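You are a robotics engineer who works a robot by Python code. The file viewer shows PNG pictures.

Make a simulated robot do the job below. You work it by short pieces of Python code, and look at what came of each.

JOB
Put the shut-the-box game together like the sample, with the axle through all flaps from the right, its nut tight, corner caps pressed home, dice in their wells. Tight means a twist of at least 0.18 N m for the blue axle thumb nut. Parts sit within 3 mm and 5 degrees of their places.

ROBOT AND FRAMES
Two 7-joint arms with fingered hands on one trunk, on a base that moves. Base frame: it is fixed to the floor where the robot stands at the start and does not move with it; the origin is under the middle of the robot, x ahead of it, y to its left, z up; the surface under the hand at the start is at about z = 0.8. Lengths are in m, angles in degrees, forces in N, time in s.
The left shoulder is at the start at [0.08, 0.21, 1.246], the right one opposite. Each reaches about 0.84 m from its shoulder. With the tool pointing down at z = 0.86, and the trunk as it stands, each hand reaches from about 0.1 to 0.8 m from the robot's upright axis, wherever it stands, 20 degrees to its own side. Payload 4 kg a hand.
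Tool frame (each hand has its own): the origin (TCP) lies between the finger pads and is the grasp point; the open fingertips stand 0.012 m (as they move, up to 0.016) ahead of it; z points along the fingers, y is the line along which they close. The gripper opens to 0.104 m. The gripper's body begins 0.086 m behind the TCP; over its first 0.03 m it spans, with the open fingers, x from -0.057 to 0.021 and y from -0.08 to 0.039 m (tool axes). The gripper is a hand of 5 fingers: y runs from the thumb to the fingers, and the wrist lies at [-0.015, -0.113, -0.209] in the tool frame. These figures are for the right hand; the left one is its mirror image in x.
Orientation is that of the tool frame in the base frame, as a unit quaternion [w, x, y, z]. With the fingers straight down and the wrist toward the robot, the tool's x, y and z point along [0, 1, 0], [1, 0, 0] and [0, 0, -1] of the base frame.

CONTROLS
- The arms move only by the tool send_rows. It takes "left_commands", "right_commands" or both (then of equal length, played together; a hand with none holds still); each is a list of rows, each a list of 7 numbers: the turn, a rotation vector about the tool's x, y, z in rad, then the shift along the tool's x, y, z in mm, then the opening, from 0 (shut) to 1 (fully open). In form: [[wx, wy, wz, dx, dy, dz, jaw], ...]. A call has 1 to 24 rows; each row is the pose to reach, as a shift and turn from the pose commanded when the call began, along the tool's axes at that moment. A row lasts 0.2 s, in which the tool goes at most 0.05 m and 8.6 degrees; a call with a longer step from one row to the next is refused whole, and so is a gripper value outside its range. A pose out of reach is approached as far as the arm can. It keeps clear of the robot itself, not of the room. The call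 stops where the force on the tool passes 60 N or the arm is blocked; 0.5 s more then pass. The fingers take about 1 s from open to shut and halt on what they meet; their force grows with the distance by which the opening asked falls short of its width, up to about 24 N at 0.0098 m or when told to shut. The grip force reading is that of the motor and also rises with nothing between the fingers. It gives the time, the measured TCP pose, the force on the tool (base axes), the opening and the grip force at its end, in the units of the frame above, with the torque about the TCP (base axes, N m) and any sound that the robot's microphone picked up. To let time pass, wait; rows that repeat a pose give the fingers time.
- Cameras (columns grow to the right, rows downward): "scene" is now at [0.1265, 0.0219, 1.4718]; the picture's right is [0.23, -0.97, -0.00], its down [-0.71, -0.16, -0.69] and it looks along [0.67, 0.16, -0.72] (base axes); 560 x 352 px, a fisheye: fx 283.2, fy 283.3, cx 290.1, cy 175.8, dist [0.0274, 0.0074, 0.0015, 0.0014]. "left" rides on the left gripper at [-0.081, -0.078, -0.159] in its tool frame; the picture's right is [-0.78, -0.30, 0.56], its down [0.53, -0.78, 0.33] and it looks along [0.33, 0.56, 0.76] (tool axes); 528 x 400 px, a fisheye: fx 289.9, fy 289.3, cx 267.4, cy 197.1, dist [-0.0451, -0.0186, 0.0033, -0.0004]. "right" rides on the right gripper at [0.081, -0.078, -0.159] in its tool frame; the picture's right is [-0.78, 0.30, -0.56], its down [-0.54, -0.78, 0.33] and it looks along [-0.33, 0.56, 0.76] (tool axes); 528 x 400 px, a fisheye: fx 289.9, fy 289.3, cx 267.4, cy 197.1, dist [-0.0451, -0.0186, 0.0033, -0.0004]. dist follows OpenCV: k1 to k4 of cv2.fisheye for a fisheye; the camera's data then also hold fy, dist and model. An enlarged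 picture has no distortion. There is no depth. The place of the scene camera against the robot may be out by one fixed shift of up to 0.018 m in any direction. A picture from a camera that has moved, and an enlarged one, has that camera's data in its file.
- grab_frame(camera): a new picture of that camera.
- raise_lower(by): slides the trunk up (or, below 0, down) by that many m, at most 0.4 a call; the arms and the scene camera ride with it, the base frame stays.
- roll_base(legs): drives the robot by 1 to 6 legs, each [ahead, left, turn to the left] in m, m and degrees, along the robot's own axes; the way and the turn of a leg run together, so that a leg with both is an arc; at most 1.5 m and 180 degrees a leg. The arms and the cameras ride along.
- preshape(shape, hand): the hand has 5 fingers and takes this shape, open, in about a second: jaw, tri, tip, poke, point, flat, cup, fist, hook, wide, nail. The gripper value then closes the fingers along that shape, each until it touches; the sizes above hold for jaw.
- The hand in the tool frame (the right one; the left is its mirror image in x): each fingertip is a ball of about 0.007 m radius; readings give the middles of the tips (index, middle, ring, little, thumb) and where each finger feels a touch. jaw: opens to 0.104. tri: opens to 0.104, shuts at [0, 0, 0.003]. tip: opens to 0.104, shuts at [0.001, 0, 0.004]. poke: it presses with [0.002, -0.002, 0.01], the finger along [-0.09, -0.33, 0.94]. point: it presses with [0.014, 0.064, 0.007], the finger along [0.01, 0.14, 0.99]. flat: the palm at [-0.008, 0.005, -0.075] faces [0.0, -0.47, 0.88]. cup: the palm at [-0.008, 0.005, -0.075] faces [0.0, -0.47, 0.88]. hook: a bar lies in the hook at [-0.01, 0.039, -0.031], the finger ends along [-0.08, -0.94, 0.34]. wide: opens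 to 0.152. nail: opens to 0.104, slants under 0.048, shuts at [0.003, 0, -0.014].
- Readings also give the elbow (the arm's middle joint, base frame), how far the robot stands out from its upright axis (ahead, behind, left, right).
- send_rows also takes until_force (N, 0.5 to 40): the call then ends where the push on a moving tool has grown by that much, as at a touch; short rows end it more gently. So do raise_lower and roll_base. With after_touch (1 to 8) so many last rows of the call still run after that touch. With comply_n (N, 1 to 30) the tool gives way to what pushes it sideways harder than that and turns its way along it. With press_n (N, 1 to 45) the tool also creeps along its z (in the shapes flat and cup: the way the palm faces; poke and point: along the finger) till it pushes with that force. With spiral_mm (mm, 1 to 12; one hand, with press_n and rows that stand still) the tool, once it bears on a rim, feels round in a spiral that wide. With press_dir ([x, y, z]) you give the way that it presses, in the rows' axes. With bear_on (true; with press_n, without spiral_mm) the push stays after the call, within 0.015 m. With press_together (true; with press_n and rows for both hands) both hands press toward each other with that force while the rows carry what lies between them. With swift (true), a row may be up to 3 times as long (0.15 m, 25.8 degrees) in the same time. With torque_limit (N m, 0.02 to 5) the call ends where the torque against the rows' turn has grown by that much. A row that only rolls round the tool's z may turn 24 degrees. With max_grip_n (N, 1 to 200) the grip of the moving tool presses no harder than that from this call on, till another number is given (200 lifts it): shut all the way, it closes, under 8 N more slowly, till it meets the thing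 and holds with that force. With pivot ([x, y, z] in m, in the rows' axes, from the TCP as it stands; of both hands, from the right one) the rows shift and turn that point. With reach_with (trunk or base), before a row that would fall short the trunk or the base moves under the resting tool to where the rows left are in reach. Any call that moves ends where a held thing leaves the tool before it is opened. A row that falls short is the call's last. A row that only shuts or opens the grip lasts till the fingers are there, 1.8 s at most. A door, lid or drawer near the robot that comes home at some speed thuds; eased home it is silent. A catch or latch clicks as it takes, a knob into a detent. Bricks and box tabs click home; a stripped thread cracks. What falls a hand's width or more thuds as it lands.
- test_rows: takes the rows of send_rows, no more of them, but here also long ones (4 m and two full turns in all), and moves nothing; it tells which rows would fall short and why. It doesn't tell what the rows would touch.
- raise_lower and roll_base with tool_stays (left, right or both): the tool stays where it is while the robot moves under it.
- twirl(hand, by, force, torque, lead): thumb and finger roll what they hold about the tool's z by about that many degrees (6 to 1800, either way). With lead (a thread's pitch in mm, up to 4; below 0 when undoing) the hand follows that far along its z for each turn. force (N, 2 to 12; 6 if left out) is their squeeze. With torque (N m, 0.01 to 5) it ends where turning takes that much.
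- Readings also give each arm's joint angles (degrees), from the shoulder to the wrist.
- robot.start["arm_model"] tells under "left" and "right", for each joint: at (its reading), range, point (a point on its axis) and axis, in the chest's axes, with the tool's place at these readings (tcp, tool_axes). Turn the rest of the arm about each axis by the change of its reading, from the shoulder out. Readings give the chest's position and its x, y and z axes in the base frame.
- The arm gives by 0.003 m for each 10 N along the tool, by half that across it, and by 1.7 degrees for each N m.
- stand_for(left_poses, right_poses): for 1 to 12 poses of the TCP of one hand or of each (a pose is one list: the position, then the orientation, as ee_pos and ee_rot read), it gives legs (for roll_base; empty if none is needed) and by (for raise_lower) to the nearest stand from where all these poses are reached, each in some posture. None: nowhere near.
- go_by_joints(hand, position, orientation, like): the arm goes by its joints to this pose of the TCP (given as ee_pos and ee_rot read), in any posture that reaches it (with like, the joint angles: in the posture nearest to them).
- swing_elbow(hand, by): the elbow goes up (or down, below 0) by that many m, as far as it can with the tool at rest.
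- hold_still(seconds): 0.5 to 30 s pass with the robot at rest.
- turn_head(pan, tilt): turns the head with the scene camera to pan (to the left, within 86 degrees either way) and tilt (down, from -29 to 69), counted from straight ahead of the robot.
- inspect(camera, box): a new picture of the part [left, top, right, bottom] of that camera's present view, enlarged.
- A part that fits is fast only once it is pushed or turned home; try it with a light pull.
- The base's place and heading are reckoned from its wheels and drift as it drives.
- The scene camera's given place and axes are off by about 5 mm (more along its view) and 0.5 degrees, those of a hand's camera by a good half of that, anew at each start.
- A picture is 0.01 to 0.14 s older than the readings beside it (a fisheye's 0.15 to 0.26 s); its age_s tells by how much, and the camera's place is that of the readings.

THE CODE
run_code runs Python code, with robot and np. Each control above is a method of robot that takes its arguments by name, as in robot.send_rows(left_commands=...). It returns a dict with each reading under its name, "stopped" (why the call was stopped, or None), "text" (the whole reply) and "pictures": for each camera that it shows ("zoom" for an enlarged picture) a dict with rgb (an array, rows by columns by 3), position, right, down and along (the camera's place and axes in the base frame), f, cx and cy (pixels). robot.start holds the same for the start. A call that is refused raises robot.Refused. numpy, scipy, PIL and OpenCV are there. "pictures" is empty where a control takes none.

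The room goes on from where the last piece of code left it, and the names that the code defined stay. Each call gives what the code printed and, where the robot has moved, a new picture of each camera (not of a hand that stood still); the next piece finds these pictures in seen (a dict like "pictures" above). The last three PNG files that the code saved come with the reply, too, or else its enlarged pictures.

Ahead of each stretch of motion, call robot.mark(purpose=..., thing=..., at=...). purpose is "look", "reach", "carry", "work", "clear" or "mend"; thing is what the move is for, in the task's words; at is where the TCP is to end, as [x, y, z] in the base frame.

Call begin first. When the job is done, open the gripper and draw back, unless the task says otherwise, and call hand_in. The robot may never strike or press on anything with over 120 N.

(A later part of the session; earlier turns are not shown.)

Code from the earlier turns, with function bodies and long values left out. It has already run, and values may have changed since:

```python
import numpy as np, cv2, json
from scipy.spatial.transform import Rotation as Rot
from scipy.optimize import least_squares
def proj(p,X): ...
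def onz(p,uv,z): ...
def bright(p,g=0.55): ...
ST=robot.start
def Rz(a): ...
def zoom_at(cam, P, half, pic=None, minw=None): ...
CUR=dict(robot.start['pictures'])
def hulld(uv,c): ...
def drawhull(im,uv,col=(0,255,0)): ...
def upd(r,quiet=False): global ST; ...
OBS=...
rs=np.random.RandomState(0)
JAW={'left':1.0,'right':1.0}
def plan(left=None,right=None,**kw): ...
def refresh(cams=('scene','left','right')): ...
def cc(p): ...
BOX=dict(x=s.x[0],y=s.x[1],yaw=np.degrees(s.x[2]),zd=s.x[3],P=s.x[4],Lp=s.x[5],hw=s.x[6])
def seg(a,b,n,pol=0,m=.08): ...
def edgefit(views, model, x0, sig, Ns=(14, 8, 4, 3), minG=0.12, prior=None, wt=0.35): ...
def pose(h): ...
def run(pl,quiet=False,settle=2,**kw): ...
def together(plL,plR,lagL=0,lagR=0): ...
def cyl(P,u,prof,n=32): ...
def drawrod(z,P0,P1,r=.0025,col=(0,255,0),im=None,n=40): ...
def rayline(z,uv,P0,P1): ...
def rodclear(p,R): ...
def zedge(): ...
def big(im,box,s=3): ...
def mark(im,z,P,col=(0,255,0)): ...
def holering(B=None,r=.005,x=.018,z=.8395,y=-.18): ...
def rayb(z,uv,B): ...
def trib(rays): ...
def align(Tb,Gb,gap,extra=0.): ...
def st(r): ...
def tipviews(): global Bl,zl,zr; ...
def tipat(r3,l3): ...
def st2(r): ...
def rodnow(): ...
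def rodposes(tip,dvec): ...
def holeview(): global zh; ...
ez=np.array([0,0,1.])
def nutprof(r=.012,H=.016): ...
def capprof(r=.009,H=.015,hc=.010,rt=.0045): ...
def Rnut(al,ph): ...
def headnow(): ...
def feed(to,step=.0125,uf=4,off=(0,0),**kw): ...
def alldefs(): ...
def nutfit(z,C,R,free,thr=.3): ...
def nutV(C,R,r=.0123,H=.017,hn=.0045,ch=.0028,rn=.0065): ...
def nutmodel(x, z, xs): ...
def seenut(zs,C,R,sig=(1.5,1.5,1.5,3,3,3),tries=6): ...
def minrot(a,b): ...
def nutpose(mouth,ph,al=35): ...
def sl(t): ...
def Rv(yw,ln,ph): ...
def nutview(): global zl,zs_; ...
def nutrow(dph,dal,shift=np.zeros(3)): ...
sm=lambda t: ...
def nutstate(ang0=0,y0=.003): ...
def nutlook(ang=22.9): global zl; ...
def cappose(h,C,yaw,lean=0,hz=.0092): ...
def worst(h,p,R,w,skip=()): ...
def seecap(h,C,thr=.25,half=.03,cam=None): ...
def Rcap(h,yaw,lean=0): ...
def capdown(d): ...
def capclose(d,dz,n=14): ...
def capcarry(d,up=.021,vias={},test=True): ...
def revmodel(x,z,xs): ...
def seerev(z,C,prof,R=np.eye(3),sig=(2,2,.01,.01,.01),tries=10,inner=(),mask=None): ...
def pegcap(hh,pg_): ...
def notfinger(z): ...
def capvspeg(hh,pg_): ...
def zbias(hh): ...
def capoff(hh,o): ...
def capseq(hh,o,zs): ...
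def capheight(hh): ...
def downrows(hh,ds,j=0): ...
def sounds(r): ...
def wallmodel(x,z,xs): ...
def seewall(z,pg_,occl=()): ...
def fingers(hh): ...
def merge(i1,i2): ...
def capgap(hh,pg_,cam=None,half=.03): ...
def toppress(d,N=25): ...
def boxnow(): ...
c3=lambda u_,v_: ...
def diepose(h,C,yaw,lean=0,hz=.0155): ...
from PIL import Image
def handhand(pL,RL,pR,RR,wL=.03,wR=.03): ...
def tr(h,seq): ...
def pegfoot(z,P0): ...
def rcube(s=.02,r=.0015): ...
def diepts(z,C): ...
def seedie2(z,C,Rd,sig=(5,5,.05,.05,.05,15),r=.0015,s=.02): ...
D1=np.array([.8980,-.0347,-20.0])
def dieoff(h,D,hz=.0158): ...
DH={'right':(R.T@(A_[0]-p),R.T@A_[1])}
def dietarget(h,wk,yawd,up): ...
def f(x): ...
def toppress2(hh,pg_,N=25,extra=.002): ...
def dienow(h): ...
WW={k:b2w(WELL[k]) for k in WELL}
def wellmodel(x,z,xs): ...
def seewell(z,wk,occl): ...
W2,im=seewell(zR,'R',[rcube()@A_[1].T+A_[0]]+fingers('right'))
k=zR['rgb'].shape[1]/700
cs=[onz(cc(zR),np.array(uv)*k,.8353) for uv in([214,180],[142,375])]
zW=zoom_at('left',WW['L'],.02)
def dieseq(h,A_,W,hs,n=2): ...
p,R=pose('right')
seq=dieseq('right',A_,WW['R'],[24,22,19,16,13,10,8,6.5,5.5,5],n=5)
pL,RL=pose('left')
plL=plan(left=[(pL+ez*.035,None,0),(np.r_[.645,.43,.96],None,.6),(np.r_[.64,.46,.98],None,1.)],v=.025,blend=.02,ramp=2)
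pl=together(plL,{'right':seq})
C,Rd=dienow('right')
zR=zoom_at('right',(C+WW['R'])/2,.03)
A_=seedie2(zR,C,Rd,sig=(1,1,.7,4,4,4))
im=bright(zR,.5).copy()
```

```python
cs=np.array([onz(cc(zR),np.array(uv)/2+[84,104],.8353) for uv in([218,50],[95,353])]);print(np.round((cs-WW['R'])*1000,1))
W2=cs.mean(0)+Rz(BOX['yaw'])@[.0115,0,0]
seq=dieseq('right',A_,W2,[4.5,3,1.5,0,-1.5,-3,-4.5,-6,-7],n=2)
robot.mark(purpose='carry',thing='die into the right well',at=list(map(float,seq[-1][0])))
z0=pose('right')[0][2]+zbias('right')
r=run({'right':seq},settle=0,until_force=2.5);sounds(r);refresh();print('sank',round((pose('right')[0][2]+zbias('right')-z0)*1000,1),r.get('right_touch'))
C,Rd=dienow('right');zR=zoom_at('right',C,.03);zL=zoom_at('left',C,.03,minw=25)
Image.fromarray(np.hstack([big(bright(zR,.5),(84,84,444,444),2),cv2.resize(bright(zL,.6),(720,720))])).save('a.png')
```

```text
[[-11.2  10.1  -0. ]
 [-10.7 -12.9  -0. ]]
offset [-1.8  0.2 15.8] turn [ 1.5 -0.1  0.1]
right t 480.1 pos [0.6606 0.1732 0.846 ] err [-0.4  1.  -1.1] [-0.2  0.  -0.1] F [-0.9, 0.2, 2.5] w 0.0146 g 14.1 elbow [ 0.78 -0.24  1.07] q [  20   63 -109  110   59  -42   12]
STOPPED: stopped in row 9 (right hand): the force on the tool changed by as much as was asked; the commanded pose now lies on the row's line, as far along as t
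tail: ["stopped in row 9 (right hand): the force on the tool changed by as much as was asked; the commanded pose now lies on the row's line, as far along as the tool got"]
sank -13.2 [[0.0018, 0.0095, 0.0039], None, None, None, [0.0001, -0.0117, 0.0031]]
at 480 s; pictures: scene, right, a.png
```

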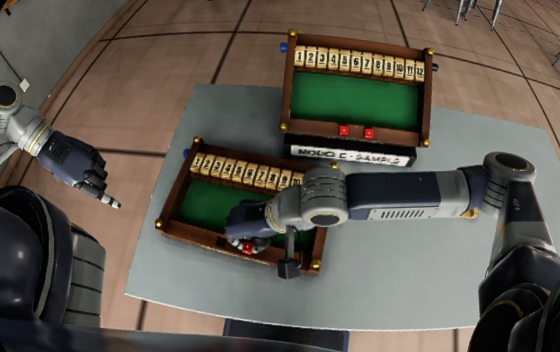

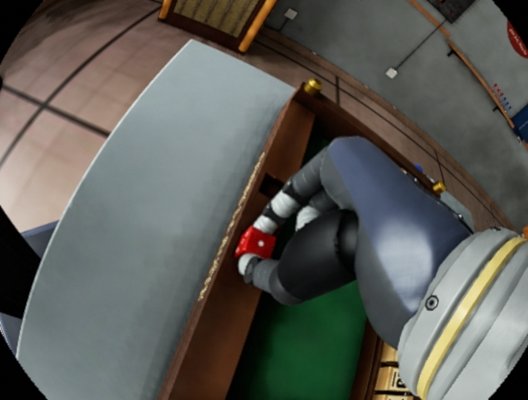

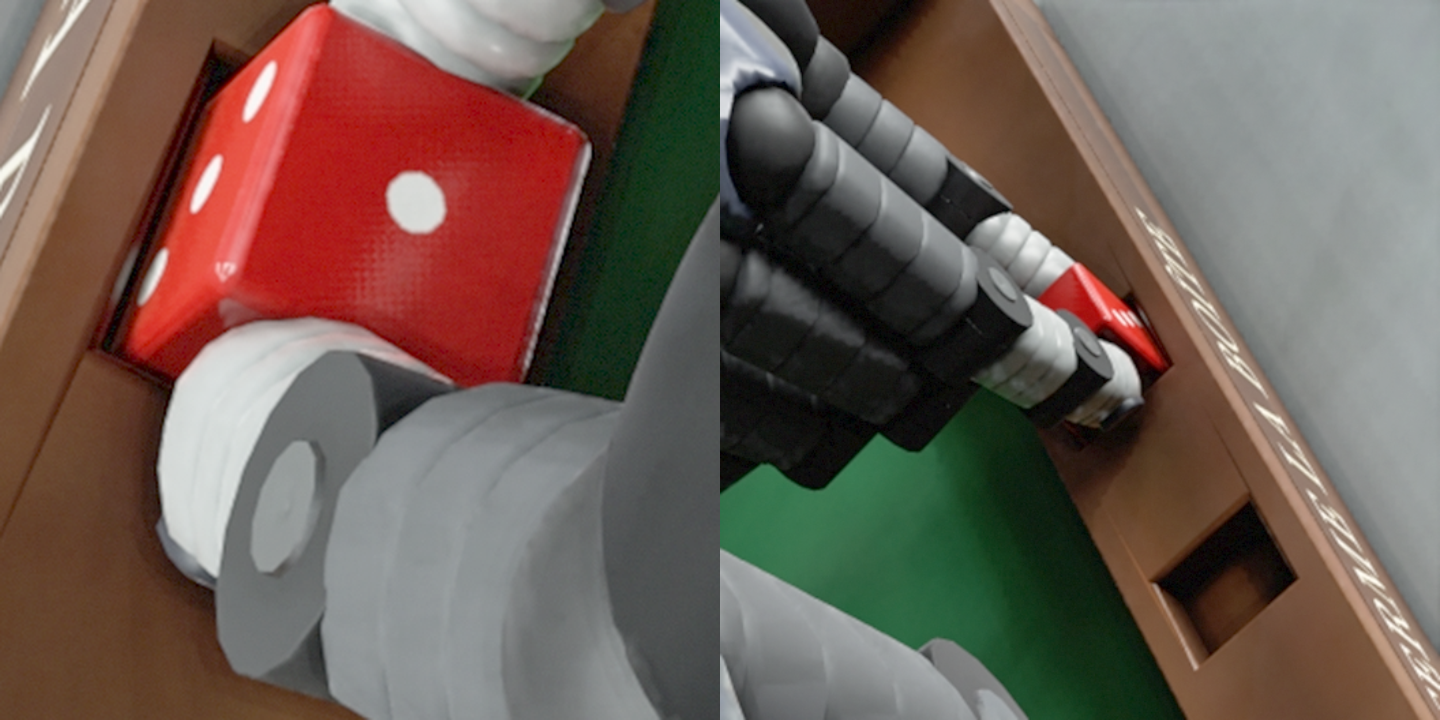

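```python
p0,R0_=pose('right');pd,Rd_=diepose('right',np.r_[D1[:2],.8],D1[2],12)
JAW['right']=.3
pl=plan(right=[(p0+ez*.05,None,.33),(np.r_[.79,.05,.925],Rcap('right',35,12),.36),(pd+[-.015,0,.085],Rd_,.36),(pd+ez*.03,Rd_,.36)],v=.033,blend=.02,ramp=2)
pl['right']=[(p0+ez*.0004,R0_,.3)]+[(p0+ez*.001,R0_,.3)]+pl['right']
print(tr('right',pl['right']),[worst('right',p,R,j*.104)[0] for p,R,j in pl['right']][-9:],worst('right',pd,Rd_,.034))
JAW['right']=0
robot.mark(purpose='reach',thing='second die',at=list(map(float,pd)))
r=run(pl);sounds(r);refresh()
zR=zoom_at('right',np.r_[D1[:2],.81],.03);A_=seedie2(zR,np.r_[D1[:2],.81],Rz(D1[2]))
zL=zoom_at('left',WW['R']+[0,0,.003],.022,minw=20);B_=seedie2(zL,WW['R']+[0,0,.002],Rz(BOX['yaw']+180),sig=(1.5,1.5,4,1,1,4));print(np.round((B_[0]-WW['R'])*1000,1))
Image.fromarray(np.hstack([cv2.resize(A_[2],(600,600)),cv2.resize(B_[2],(600,600))])).save('a.png')
```

```text
every row is in reach [((56, 'capBR'), 'tip'), ((45, 'capBR'), 'tip'), ((39, 'capBR'), 'tip'), ((42, 'capBR'), 'tip'), ((49, 'head'), 'tip'), ((46, 'sample'), 'tip'), ((30, 'sample'), 'index'), ((15, 'sample'), 'index'), ((11, 'sample'), 'index')] [((20, 'sample'), 'index'), ((21, 'head'), 'thumb')]
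right t 487.8 pos [ 0.8974 -0.0335  0.8482] err [0.1 1.5 0.1] [0.1 0.4 0.4] F [0.3, 1.0, 0.1] w 0.0377 g 0.0 elbow [ 0.68 -0.33  1.01] q [  51   49 -102  112   10  -84   93]
tail: []
die [ 0.8992 -0.0334  0.81  ] yaw -20.1 tilt [-0. -0.] res 0.36 pip [-0.6  1.1]
die [0.6581 0.1728 0.8368] yaw 179.8 tilt [0.6 2. ] res 0.59 pip [-0.  -0.2]
[-1.4  0.2  1.5]
at 488 s; pictures: scene, right, a.png
```

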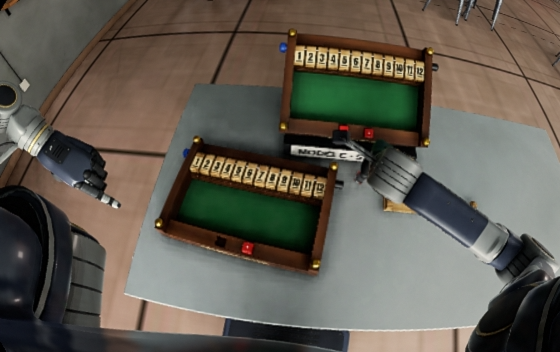

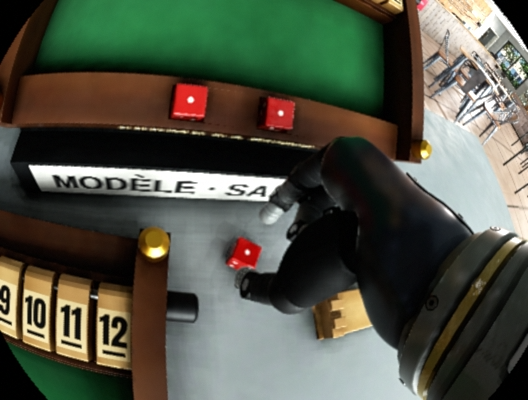

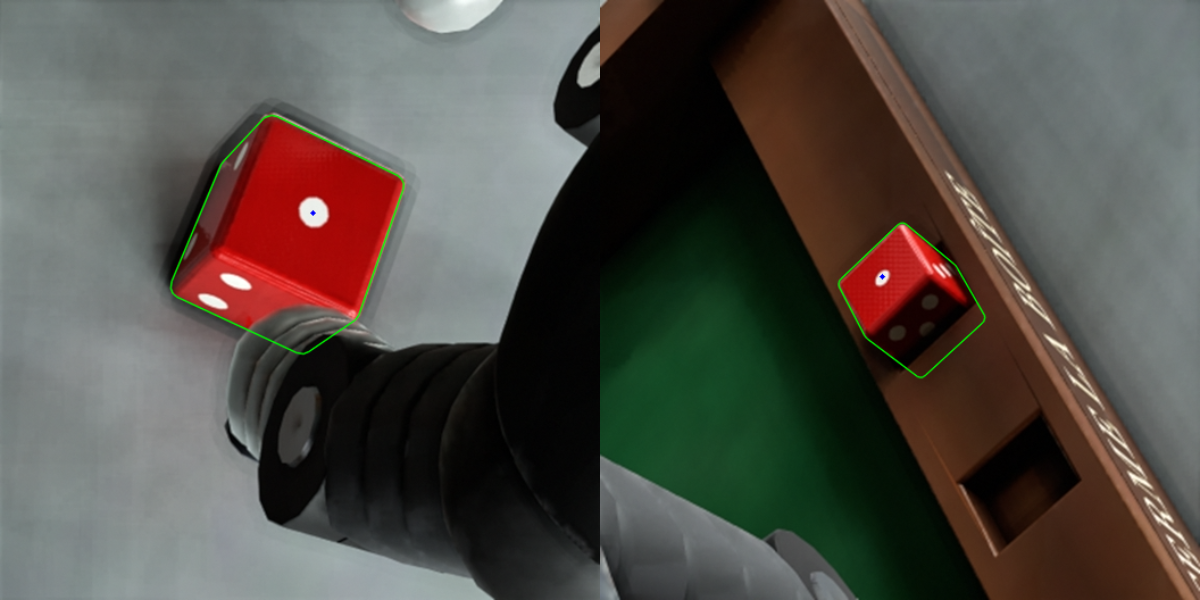

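```python
D1=np.r_[A_[0][:2],-20.1]
zH=zoom_at('right',np.array([.851,.02,.84]),.03)
p2,R2_=diepose('right',np.r_[D1[:2],.8],D1[2],12,.016);p2=p2-ez*zbias('right')
r=run(plan(right=[(p2+ez*.012,R2_,.35),(p2,R2_,.32)],v=.012,blend=.004,ramp=1.5))
zR=zoom_at('right',np.r_[D1[:2],.81],.03);A_=seedie2(zR,np.r_[D1[:2],.81],Rz(D1[2]));D1=np.r_[A_[0][:2],-20.1];dR=dieoff('right',D1,.016);print(dR,r.get('right_touch'))
if np.abs(dR).max()<3:
    r=upd(robot.send_rows(right_commands=[[0,0,0,*dR,.25],[0,0,0,*dR,0]],max_grip_n=14));JAW['right']=0.;refresh();print(r.get('right_touch'),r['right_grasp_force'],r['right_ft_force'])
    zR=zoom_at('right',np.r_[D1[:2],.81],.03);A_=seedie2(zR,np.r_[D1[:2],.81],Rz(D1[2]),sig=(5,5,.3,2,2,10))
    p,R=pose('right');DH={'right':(R.T@(A_[0]-p),R.T@A_[1])};print(np.round(DH['right'][0]*1000,1))
Image.fromarray(np.hstack([cv2.resize(A_[2],(600,600)),cv2.resize(bright(zH,.6),(600,600))])).save('a.png')
```

```text
right t 491.7 pos [ 0.8985 -0.0337  0.8196] err [-0.   0.   0.6] [ 0.3  0.  -0.1] F [0.2, 0.0, 0.1] w 0.0359 g 0.1 elbow [ 0.67 -0.33  0.99] q [  52   46 -106  108    6  -80   94]
die [ 0.899  -0.0334  0.81  ] yaw -20.2 tilt [-0. -0.] res 0.45 pip [-1.2  0.8]
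[-0.0691 -0.2272  0.121 ] None
[[0.0007, 0.0094, 0.004], None, None, None, [0.0002, -0.0112, 0.0028]] 13.7 [0.6, -0.5, 0.3]
die [ 0.8979 -0.0334  0.8082] yaw -19.2 tilt [ 0.4 -1.1] res 0.36 pip [-0.   0.4]
[-0.9 -0.5  9.9]
at 494 s; pictures: scene, right, a.png
```

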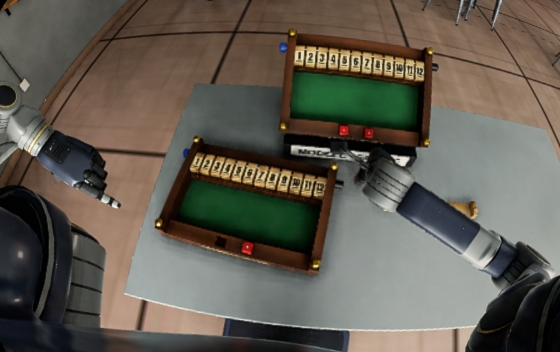

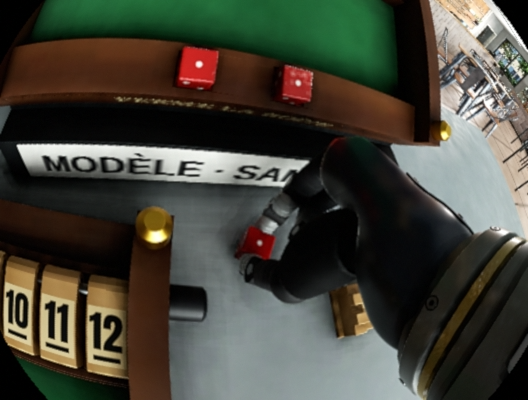

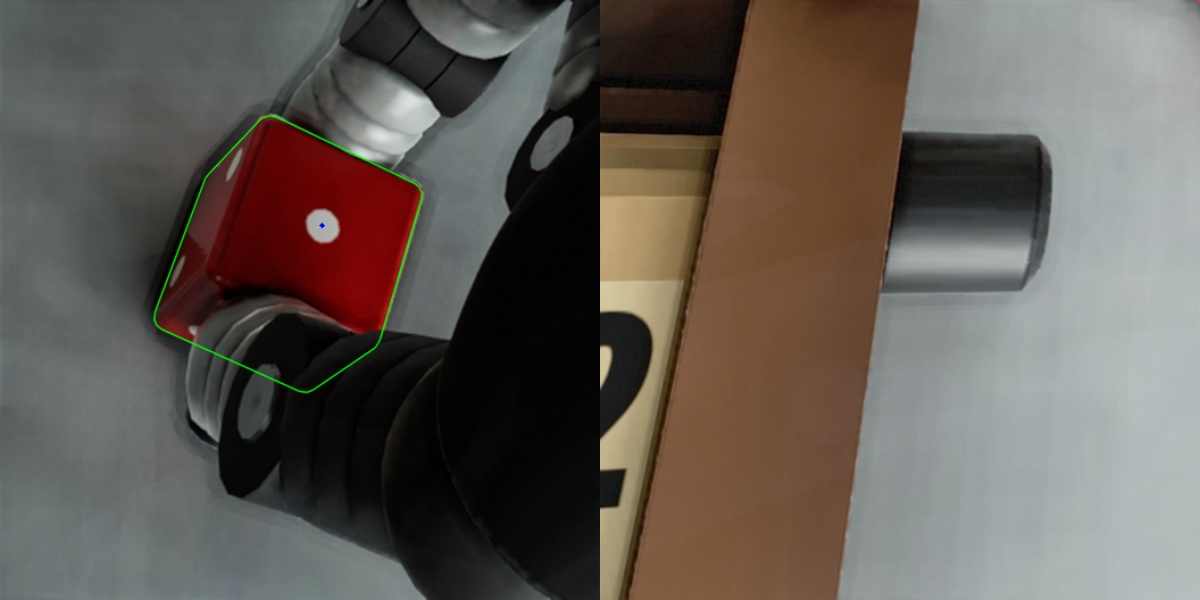

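```python
OBS.append(('die2',WW['R']+[0,0,.002],np.eye(3),np.array([.01,.01,.01]))) if not any(o[0]=='die2' for o in OBS) else None
p0,R0_=pose('right');p1,R1=dietarget('right','L',BOX['yaw']+180,.022)
w_=[(p0+[-.014,-.004,.045],None,0),(np.r_[.855,-.025,.915],Rcap('right',-5,12),0),(np.r_[.79,.05,.93],Rcap('right',55,12),0),(np.r_[.725,.15,.925],Rcap('right',120,12),0),(p1+[.012,-.015,.03],R1,0),(p1,R1,0)]
pl=plan(right=w_,v=.033,blend=.025,ramp=2);t=tr('right',pl['right']);cl=[worst('right',p,R,.02)[0][0][0] for p,R,j in pl['right']];print(len(cl),t,cl)
print(min(handhand(*pose('left'),b[0],b[1],.1,.02) for b in pl['right']))
if 'every row' in t and min(cl)>=18:
    robot.mark(purpose='carry',thing='second die to the left well',at=list(map(float,p1-ez*.03)))
    r=run(pl);sounds(r);refresh();print(r.get('right_touch'))
    C,Rd=dienow('right');zR=zoom_at('right',(C+WW['L'])/2,.03);A_=seedie2(zR,C,Rd,sig=(1,1,.7,4,4,4))
    im=bright(zR,.5).copy();drawhull(im,proj(cc(zR),np.array([[i*.0115,j*.0115,0] for i in(-1,1) for j in(-1,1)])@Rz(BOX['yaw']).T+WW['L']))
    print('die-well',np.round((A_[0]-WW['L'])*1000,1),zbias('right'))
    Image.fromarray(big(im,(44,84,444,484),2)).save('a.png')
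```

```text
30 every row is in reach [19, 21, 34, 51, 55, 51, 50, 54, 61, 63, 65, 66, 66, 67, 69, 73, 78, 85, 89, 81, 75, 69, 64, 60, 57, 56, 57, 56, 36, 29]
82
right t 503.5 pos [0.6616 0.2354 0.8753] err [ 3.   1.8 -1.8] [-0.3 -0.2 -0.1] F [-0.9, -0.1, 0.0] w 0.0136 g 14.0 elbow [ 0.77 -0.01  1.11] q [-29  73 -86  50 112 -96 -91]
tail: []
[[-0.0002, 0.0087, 0.0043], None, None, None, [0.001, -0.0116, 0.0032]]
die [0.6615 0.2341 0.8652] yaw 179.9 tilt [-0.1  0.1] res 0.65 pip [ 0.2 -0.1]
die-well [ 2.7  1.6 30. ] -1.903275039738528e-05
at 504 s; pictures: scene, right, a.png
```

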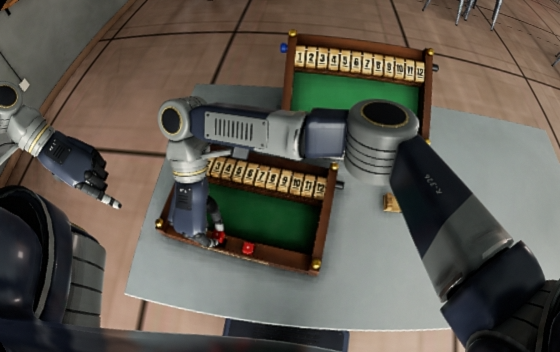

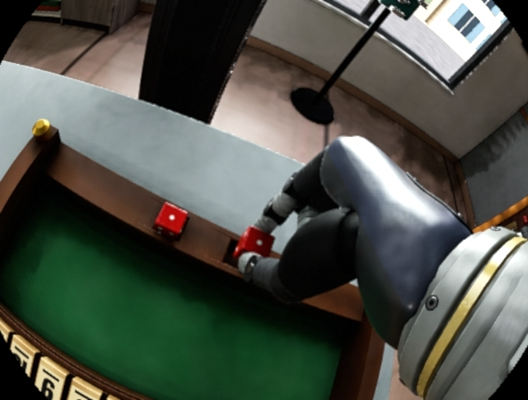

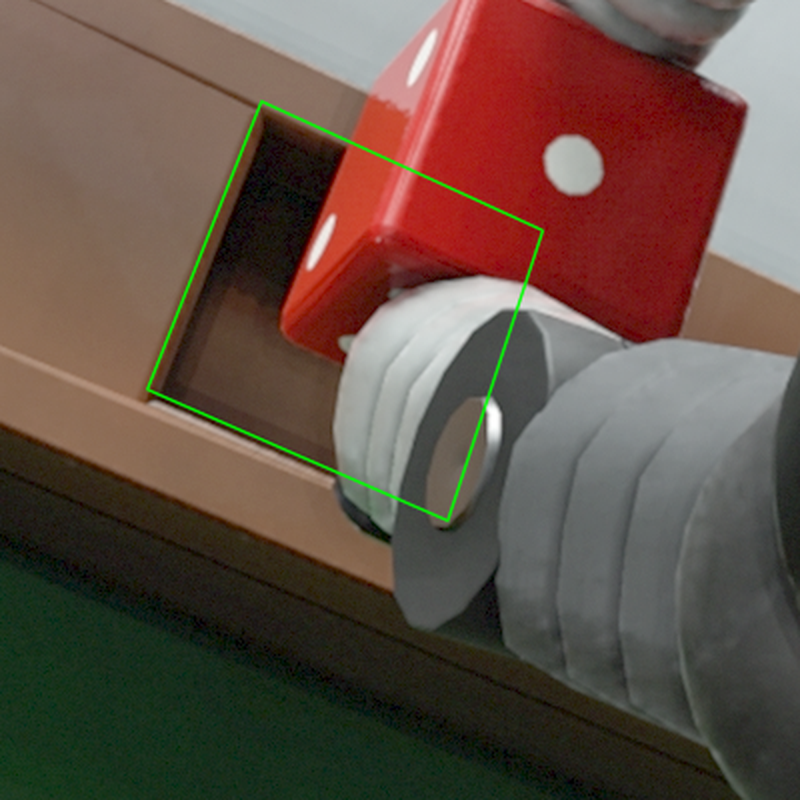

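```python
cs=np.array([onz(cc(zR),np.array(uv)/2+[44,84],.8353) for uv in([256,104],[146,403])]);print(np.round((cs-WW['L'])*1000,1))
W2=cs.mean(0)+Rz(BOX['yaw'])@[0,.0115,0]
p,R=pose('right');DH['right']=(R.T@(A_[0]-p),R.T@A_[1])
seq=dieseq('right',A_,W2,[18,14,10,7,5.5],n=3)
robot.mark(purpose='carry',thing='second die into the left well',at=list(map(float,seq[-1][0]-ez*.0125)))
r=run({'right':seq});refresh()
C,Rd=dienow('right');zR=zoom_at('right',(C+WW['L'])/2,.03);A_=seedie2(zR,C,Rd,sig=(1,1,.7,4,4,4))
im=bright(zR,.5).copy();drawhull(im,proj(cc(zR),np.array([[i*.0115,j*.0115,0] for i in(-1,1) for j in(-1,1)])@Rz(BOX['yaw']).T+WW['L']))
print('die-well',np.round((A_[0]-WW['L'])*1000,1),zbias('right'))
Image.fromarray(big(im,(44,84,444,484),2)).save('a.png')
```

```text
[[-10.9 -11.8   0. ]
 [ 12.6 -11.    0. ]]
offset [ 2.   1.6 29.9] turn [0.1 0.1 0.9]
right t 505.1 pos [0.6567 0.233  0.8609] err [-3.  -0.9 -0.1] [-0.1 -0.1 -0.3] F [0.2, 0.2, -0.9] w 0.0136 g 13.9 elbow [ 0.77 -0.    1.1 ] q [-30  72 -87  50 111 -95 -92]
die [0.6565 0.2315 0.8506] yaw -179.4 tilt [-0.1  0.1] res 0.67 pip [ 0.2 -0.1]
die-well [-2.4 -0.9 15.3] -0.0001711514507340972
at 505 s; pictures: scene, right, a.png
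```

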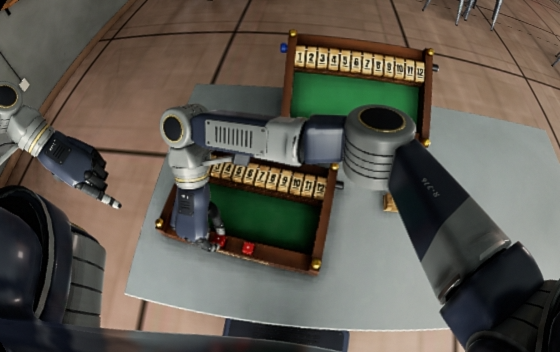

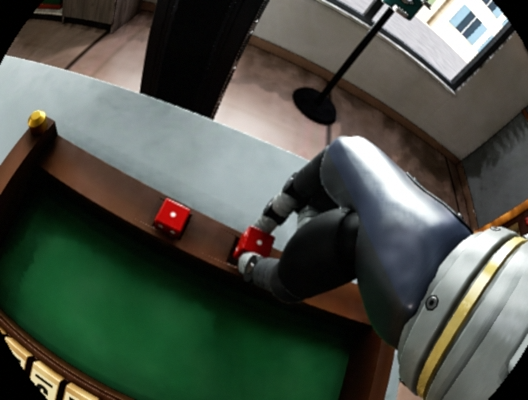

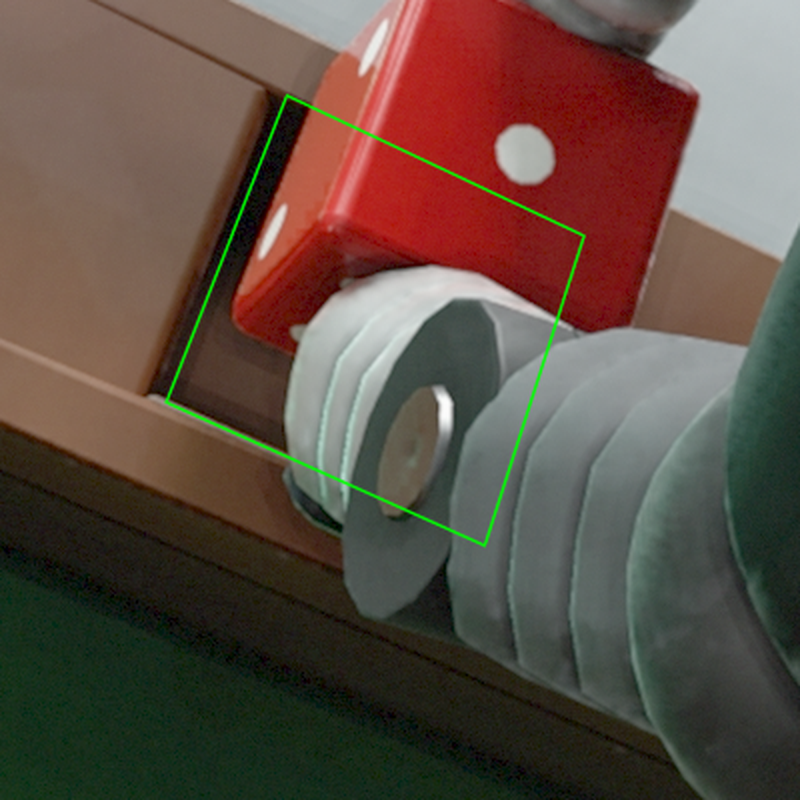

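```python
cs=np.array([onz(cc(zR),np.array(uv)/2+[44,84],.8353) for uv in([258,80],[137,397])]);print(np.round((cs-WW['L'])*1000,1),ST['right_ee_pos'])
W2=cs.mean(0)+Rz(BOX['yaw'])@[0,.0115,0]
seq=dieseq('right',A_,W2,[4.5,3,1.5,0,-1.5,-3,-4.5,-6,-7],n=2)
z0=pose('right')[0][2]+zbias('right')
r=run({'right':seq},settle=0,until_force=2.5);sounds(r);refresh();print('sank',round((pose('right')[0][2]+zbias('right')-z0)*1000,1),r.get('right_touch'))
C,Rd=dienow('right');zR=zoom_at('right',C,.03);zL=zoom_at('left',C,.03,minw=25)
Image.fromarray(np.hstack([big(bright(zR,.5),(84,84,444,444),2),cv2.resize(bright(zL,.6),(720,720))])).save('a.png')
```

```text
[[-11.4 -13.8   0. ]
 [ 12.2 -13.1   0. ]] [0.6576, 0.2358, 0.8606]
offset [-2.7  1.1 15.1] turn [0.1 0.1 0.2]
right t 509.5 pos [0.6621 0.233  0.8525] err [2.7 1.2 3.6] [-0.1 -0.1  0.1] F [0.3, 0.0, 0.3] w 0.0136 g 14.1 elbow [ 0.77 -0.01  1.1 ] q [-30  71 -86  48 110 -95 -94]
STOPPED: stopped in row 9 (right hand): the force on the tool changed by as much as was asked; the commanded pose now lies on the row's line, as far along as t
tail: ["stopped in row 9 (right hand): the force on the tool changed by as much as was asked; the commanded pose now lies on the row's line, as far along as the tool got"]
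sank -8.6 [[0.0008, 0.009, 0.0041], None, None, None, [0.001, -0.0109, 0.0036]]
at 510 s; pictures: scene, right, a.png
```

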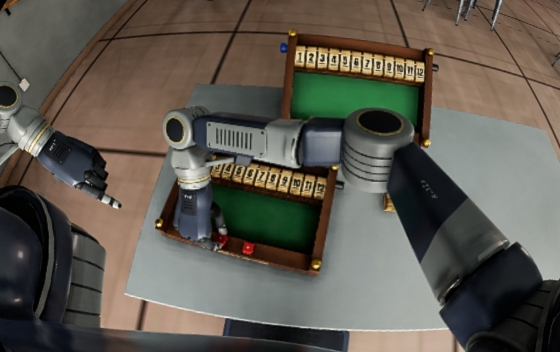

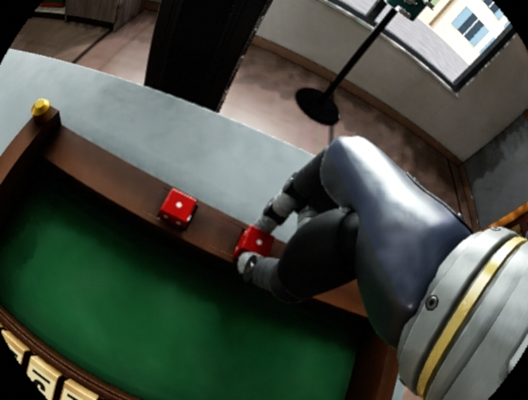

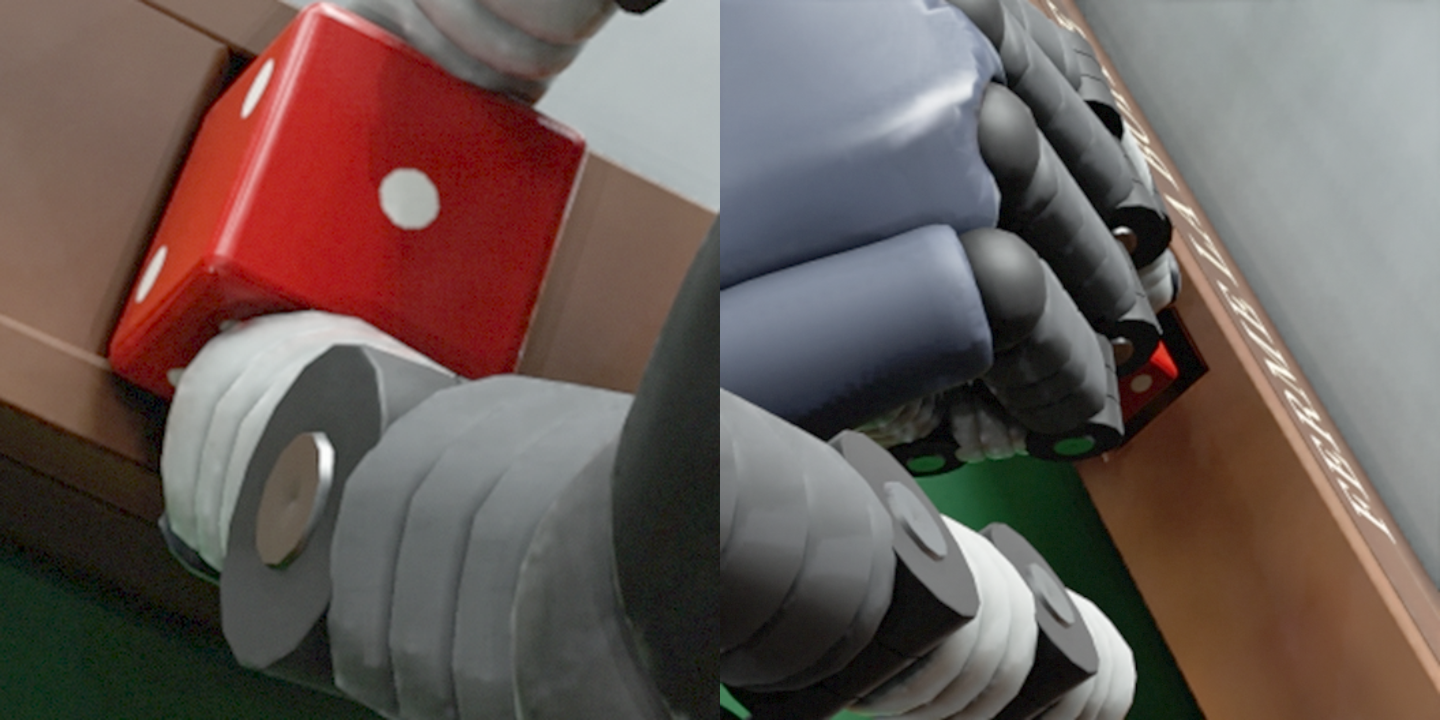

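```python
A_=seedie2(zR,C,Rd,sig=(1,1,.7,4,4,4));p,R=pose('right');print('die in tool',np.round(R.T@(A_[0]-p)*1000,1),np.round(DH['right'][0]*1000,1),ST['right_ee_pos'],ST['right_ft_force'])
z2=zoom_at('right',WW['R'],.03);B_=seedie2(z2,WW['R']+[0,0,.0015],Rz(BOX['yaw']+180),sig=(3,3,2,1,1,4))
print('held-placed',np.round((A_[0]-B_[0])*1000,1))
cs=np.array([onz(cc(zR),np.array(uv)/2+[84,84],.8353) for uv in([222,42],[95,362])]);print(np.round((cs-WW['L'])*1000,1),np.round((A_[0]-WW['L'])*1000,1))
z3=zoom_at('right',WW['L']+[0,-.01,0],.02,minw=18)
zS=zoom_at('scene',WW['L'],.03,minw=20)
Image.fromarray(np.hstack([cv2.resize(bright(z3,.45),(700,700)),cv2.resize(bright(zS,.6),(700,700))])).save('a.png')
```

```text
die [0.6615 0.2315 0.8426] yaw -178.7 tilt [ 1.5 -0.7] res 0.88 pip [0.1 0. ]
die in tool [-0.7  0.2 10. ] [-0.8 -0.1 10.2] [0.6594, 0.233, 0.8518] [0.3, 0.0, 0.3]
die [0.6619 0.1717 0.8376] yaw -179.2 tilt [-0.1  0.7] res 1.03 pip [-0.4 -0.1]
held-placed [-0.4 59.8  5. ]
[[-10.  -12.3   0. ]
 [ 13.7 -12.    0. ]] [ 2.7 -1.   7.3]
at 512 s; pictures: a.png
```

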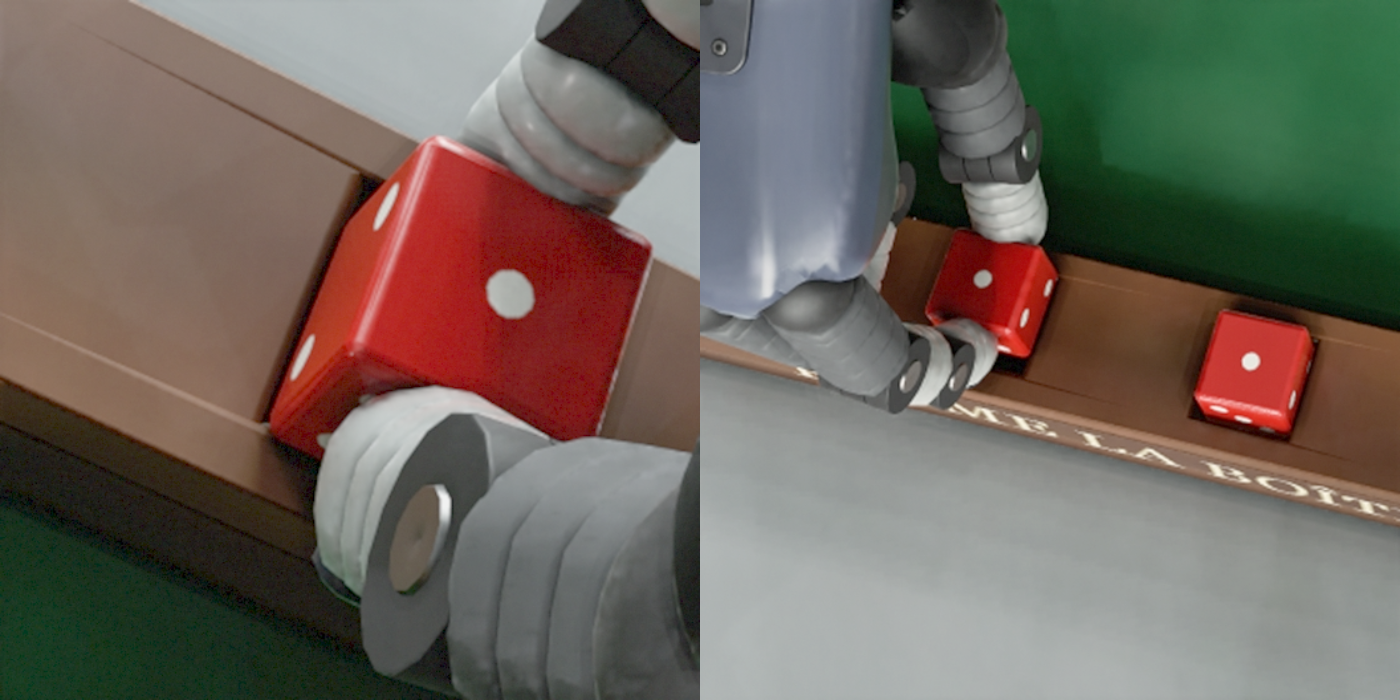

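```python
p,R=pose('right');z0=p[2]+zbias('right');d=np.array([-.0013,.0007,0])
seq=[(p+d*.7+ez*.0002,R,0),(p+d-ez*.0003,R,0)]+[(p+d-ez*h_/1000,R,0) for h_ in(1.5,3,4.5,5.8,7)]
robot.mark(purpose='carry',thing='second die into the left well',at=list(map(float,seq[-1][0])))
r=run({'right':seq},settle=0,until_force=3.5);sounds(r);refresh();print('sank',round((pose('right')[0][2]+zbias('right')-z0)*1000,1),r.get('right_touch'),ST['right_ee_pos'])
C,Rd=dienow('right');zR=zoom_at('right',C,.03);A_=seedie2(zR,C,Rd,sig=(1,1,.7,4,4,4))
z3=zoom_at('right',WW['L']+[0,-.01,0],.02,minw=18);zS=zoom_at('scene',WW['L'],.03,minw=20)
Image.fromarray(np.hstack([cv2.resize(bright(z3,.45),(700,700)),cv2.resize(bright(zS,.6),(700,700))])).save('a.png')
```

```text
right t 513.9 pos [0.6596 0.2346 0.8472] err [-1.1  1.1  1.7] [ 0.1 -0.1  0.1] F [-0.8, -0.5, 1.7] w 0.0136 g 14.1 elbow [ 0.77 -0.    1.1 ] q [-31  70 -86  47 110 -94 -95]
tail: []
sank -5.5 [[0.0001, 0.0082, 0.0033], None, None, None, [0.0005, -0.0115, 0.0041]] [0.6583, 0.2348, 0.846]
die [0.6585 0.2337 0.8371] yaw -177.2 tilt [ 4.  -1.8] res 0.87 pip [ 0.1 -0. ]
at 514 s; pictures: scene, right, a.png
```

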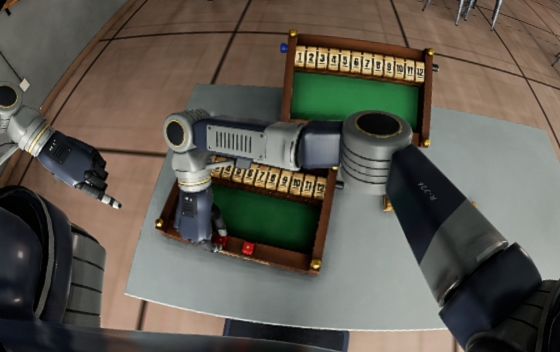

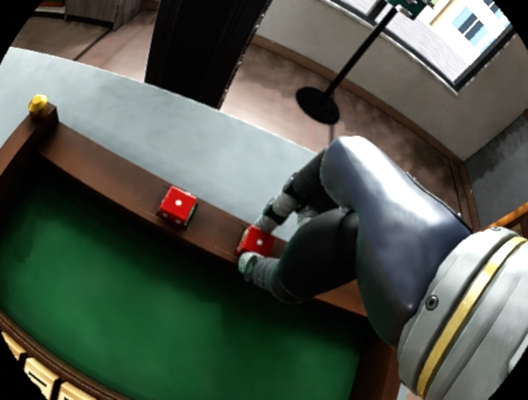

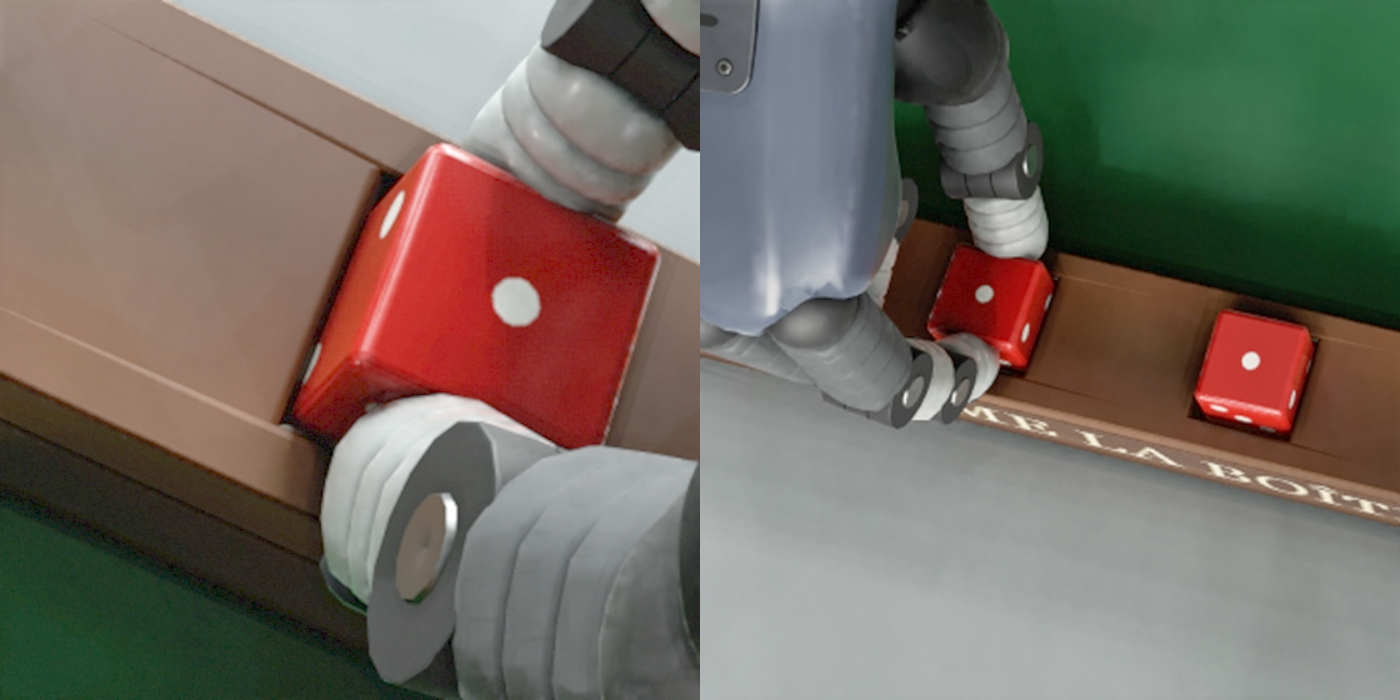

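```python
p0,R0_=pose('right')
seq=[(p0+ez*.0005,R0_,.3),(p0+ez*.0015,R0_,.3)]
JAW['right']=.3;pl=plan(right=[(p0+[0,0,.03],None,.36),(p0+[.01,-.01,.06],None,.6)],v=.015,blend=.01,ramp=1.5);JAW['right']=0
robot.mark(purpose='clear',thing='second die',at=list(map(float,pl['right'][-1][0])))
r=run({'right':seq+pl['right']});sounds(r);refresh()
ims=[];DD={}
for k in 'LR':
    z2=zoom_at('right',WW[k],.022,minw=20);B_=seedie2(z2,WW[k]+[0,0,.0015],Rz(BOX['yaw']+180),sig=(3,3,2,4,4,4));DD[k]=B_;ims.append(cv2.resize(bright(z2,.6),(500,500)))
print(np.round((DD['L'][0]-DD['R'][0])*1000,1))
zS=zoom_at('scene',(WW['L']+WW['R'])/2,.06,minw=20);ims.append(cv2.resize(bright(zS,.6),(500,500)))
Image.fromarray(np.hstack(ims)).save('a.png')
```

```text
right t 517.3 pos [0.6697 0.2249 0.9058] err [ 0.1  0.3 -1.4] [-0.1  0.1 -0.1] F [-1.0, -0.1, 0.9] w 0.0598 g 0.1 elbow [ 0.78 -0.02  1.12] q [-26  75 -84  54 113 -99 -89]
tail: []
die [0.6594 0.233  0.8367] yaw -178.2 tilt [ 3.4 -1.4] res 0.57 pip [0. 0.]
die [0.6604 0.1731 0.841 ] yaw -178.6 tilt [ 9.1 -0.1] res 0.4 pip [0. 0.]
[-1.  60.  -4.3]
at 518 s; pictures: scene, right, a.png
```

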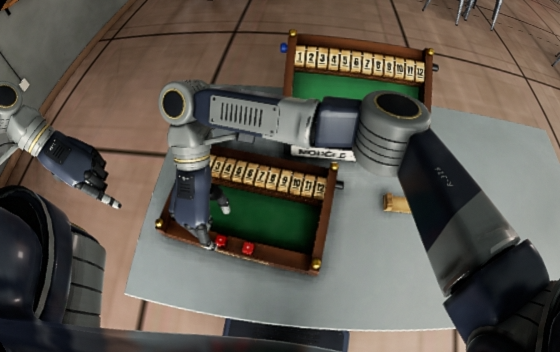

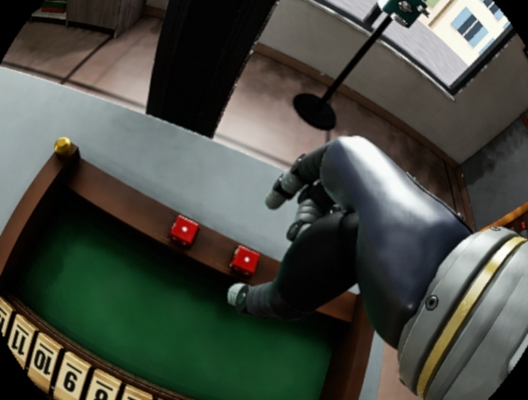

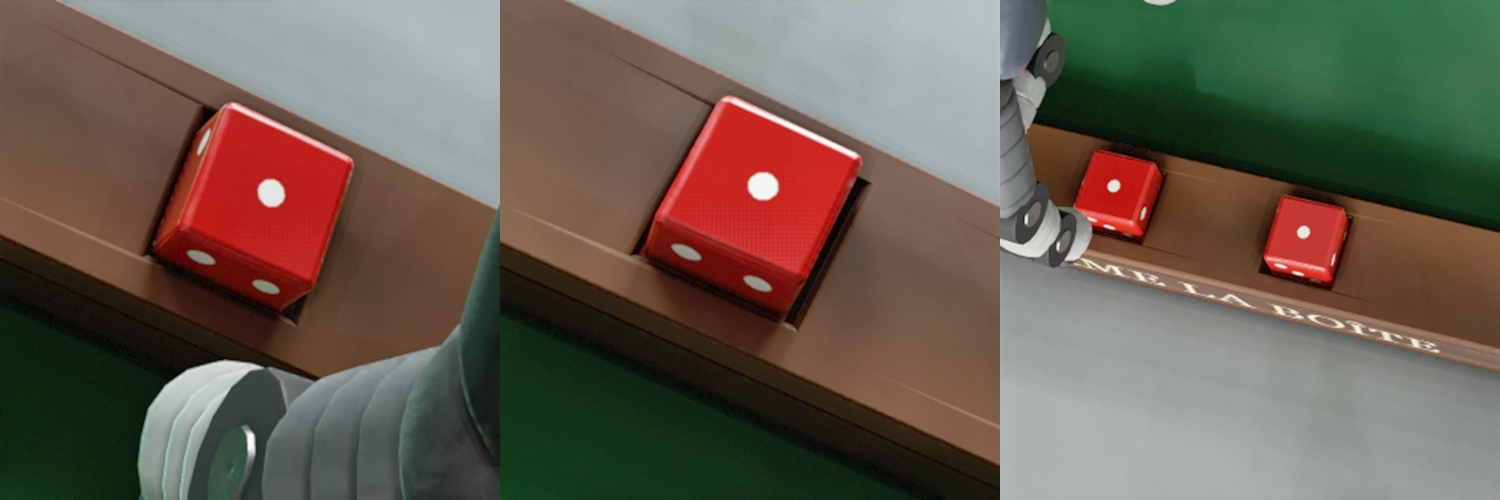

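```python
def fitdice(cams=('right','left','scene')):
    obs=[]
    for ci,c in enumerate(cams):
        for ki,k in enumerate('LR'):
            C0=WW[k]+[0,0,.0015];z=zoom_at(c,C0+[0,0,.005],.02,minw=12);cam=cc(z)
            try:c_,pips=diepts(z,C0+[0,0,.008])
            except Exception as e:print(c,k,e);continue
            t=proj(cam,C0+[0,0,.01]);pp=min(pips,key=lambda q:np.linalg.norm(q[0]-t))[0]
            V=rcube()@Rz(BOX['yaw']).T+C0;low=V.copy();low[:,2]=np.minimum(low[:,2],.8353+.001);top=V[V[:,2]>C0[2]];s_=pp-t
            dl=hulld(proj(cam,low)+s_,c_);dt=hulld(proj(cam,top)+s_,c_);keep=(dl>8)|(dt<4)
            obs.append((ci,ki,z,cam,c_[keep],pp))
    V=rcube()
    def st_(x,ki):y=x[ki*6:ki*6+6];return WW['LR'[ki]]+[0,0,.0015]+y[:3]/1000,Rot.from_rotvec(np.radians(y[3:])).as_matrix()@Rz(BOX['yaw'])
    def f(x):
        out=[x[:12]/np.array([3,3,4,8,8,8]*2),x[12:]/2]
        for ci,ki,z,cam,c_,pp in obs:
            C2,R2=st_(x,ki);C2=C2+x[12+ci*3:15+ci*3]/1000;e=hulld(proj(cam,V@R2.T+C2),c_)+.7;out+=[np.where(e<0,np.maximum(e,-2)+.05*e,e)*.5,(proj(cam,C2+R2@[0,0,.01])-pp)*2]
        return np.concatenate(out)
    s=least_squares(f,np.zeros(12+3*len(cams))+1e-3,loss='soft_l1');x=s.x;print('L',np.round(x[:6],1),'R',np.round(x[6:12],1),'cam shifts',np.round(x[12:],1));ims=[]
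    for ci,ki,z,cam,c_,pp in obs:
        C2,R2=st_(x,ki);im=bright(z,.6).copy();drawhull(im,proj(cam,V@R2.T+C2+x[12+ci*3:15+ci*3]/1000))
        for q_ in c_:cv2.circle(im,(int(q_[0]),int(q_[1])),1,(0,0,255),-1)
        ims.append(cv2.resize(im,(380,380)))
    return ims
ims=fitdice()
Image.fromarray(np.vstack([np.hstack(ims[0::2]),np.hstack(ims[1::2])])).save('a.png')
```

```text
L [ 0.3  0.1 -0.6 -0.7  0.9  0.4] R [ 0.3 -0.  -1.   1.1 -0.7  0.9] cam shifts [ 0.5  0.4  0.5 -1.4 -0.   0.4  1.1 -0.4 -1.5]
at 521 s; pictures: a.png
```

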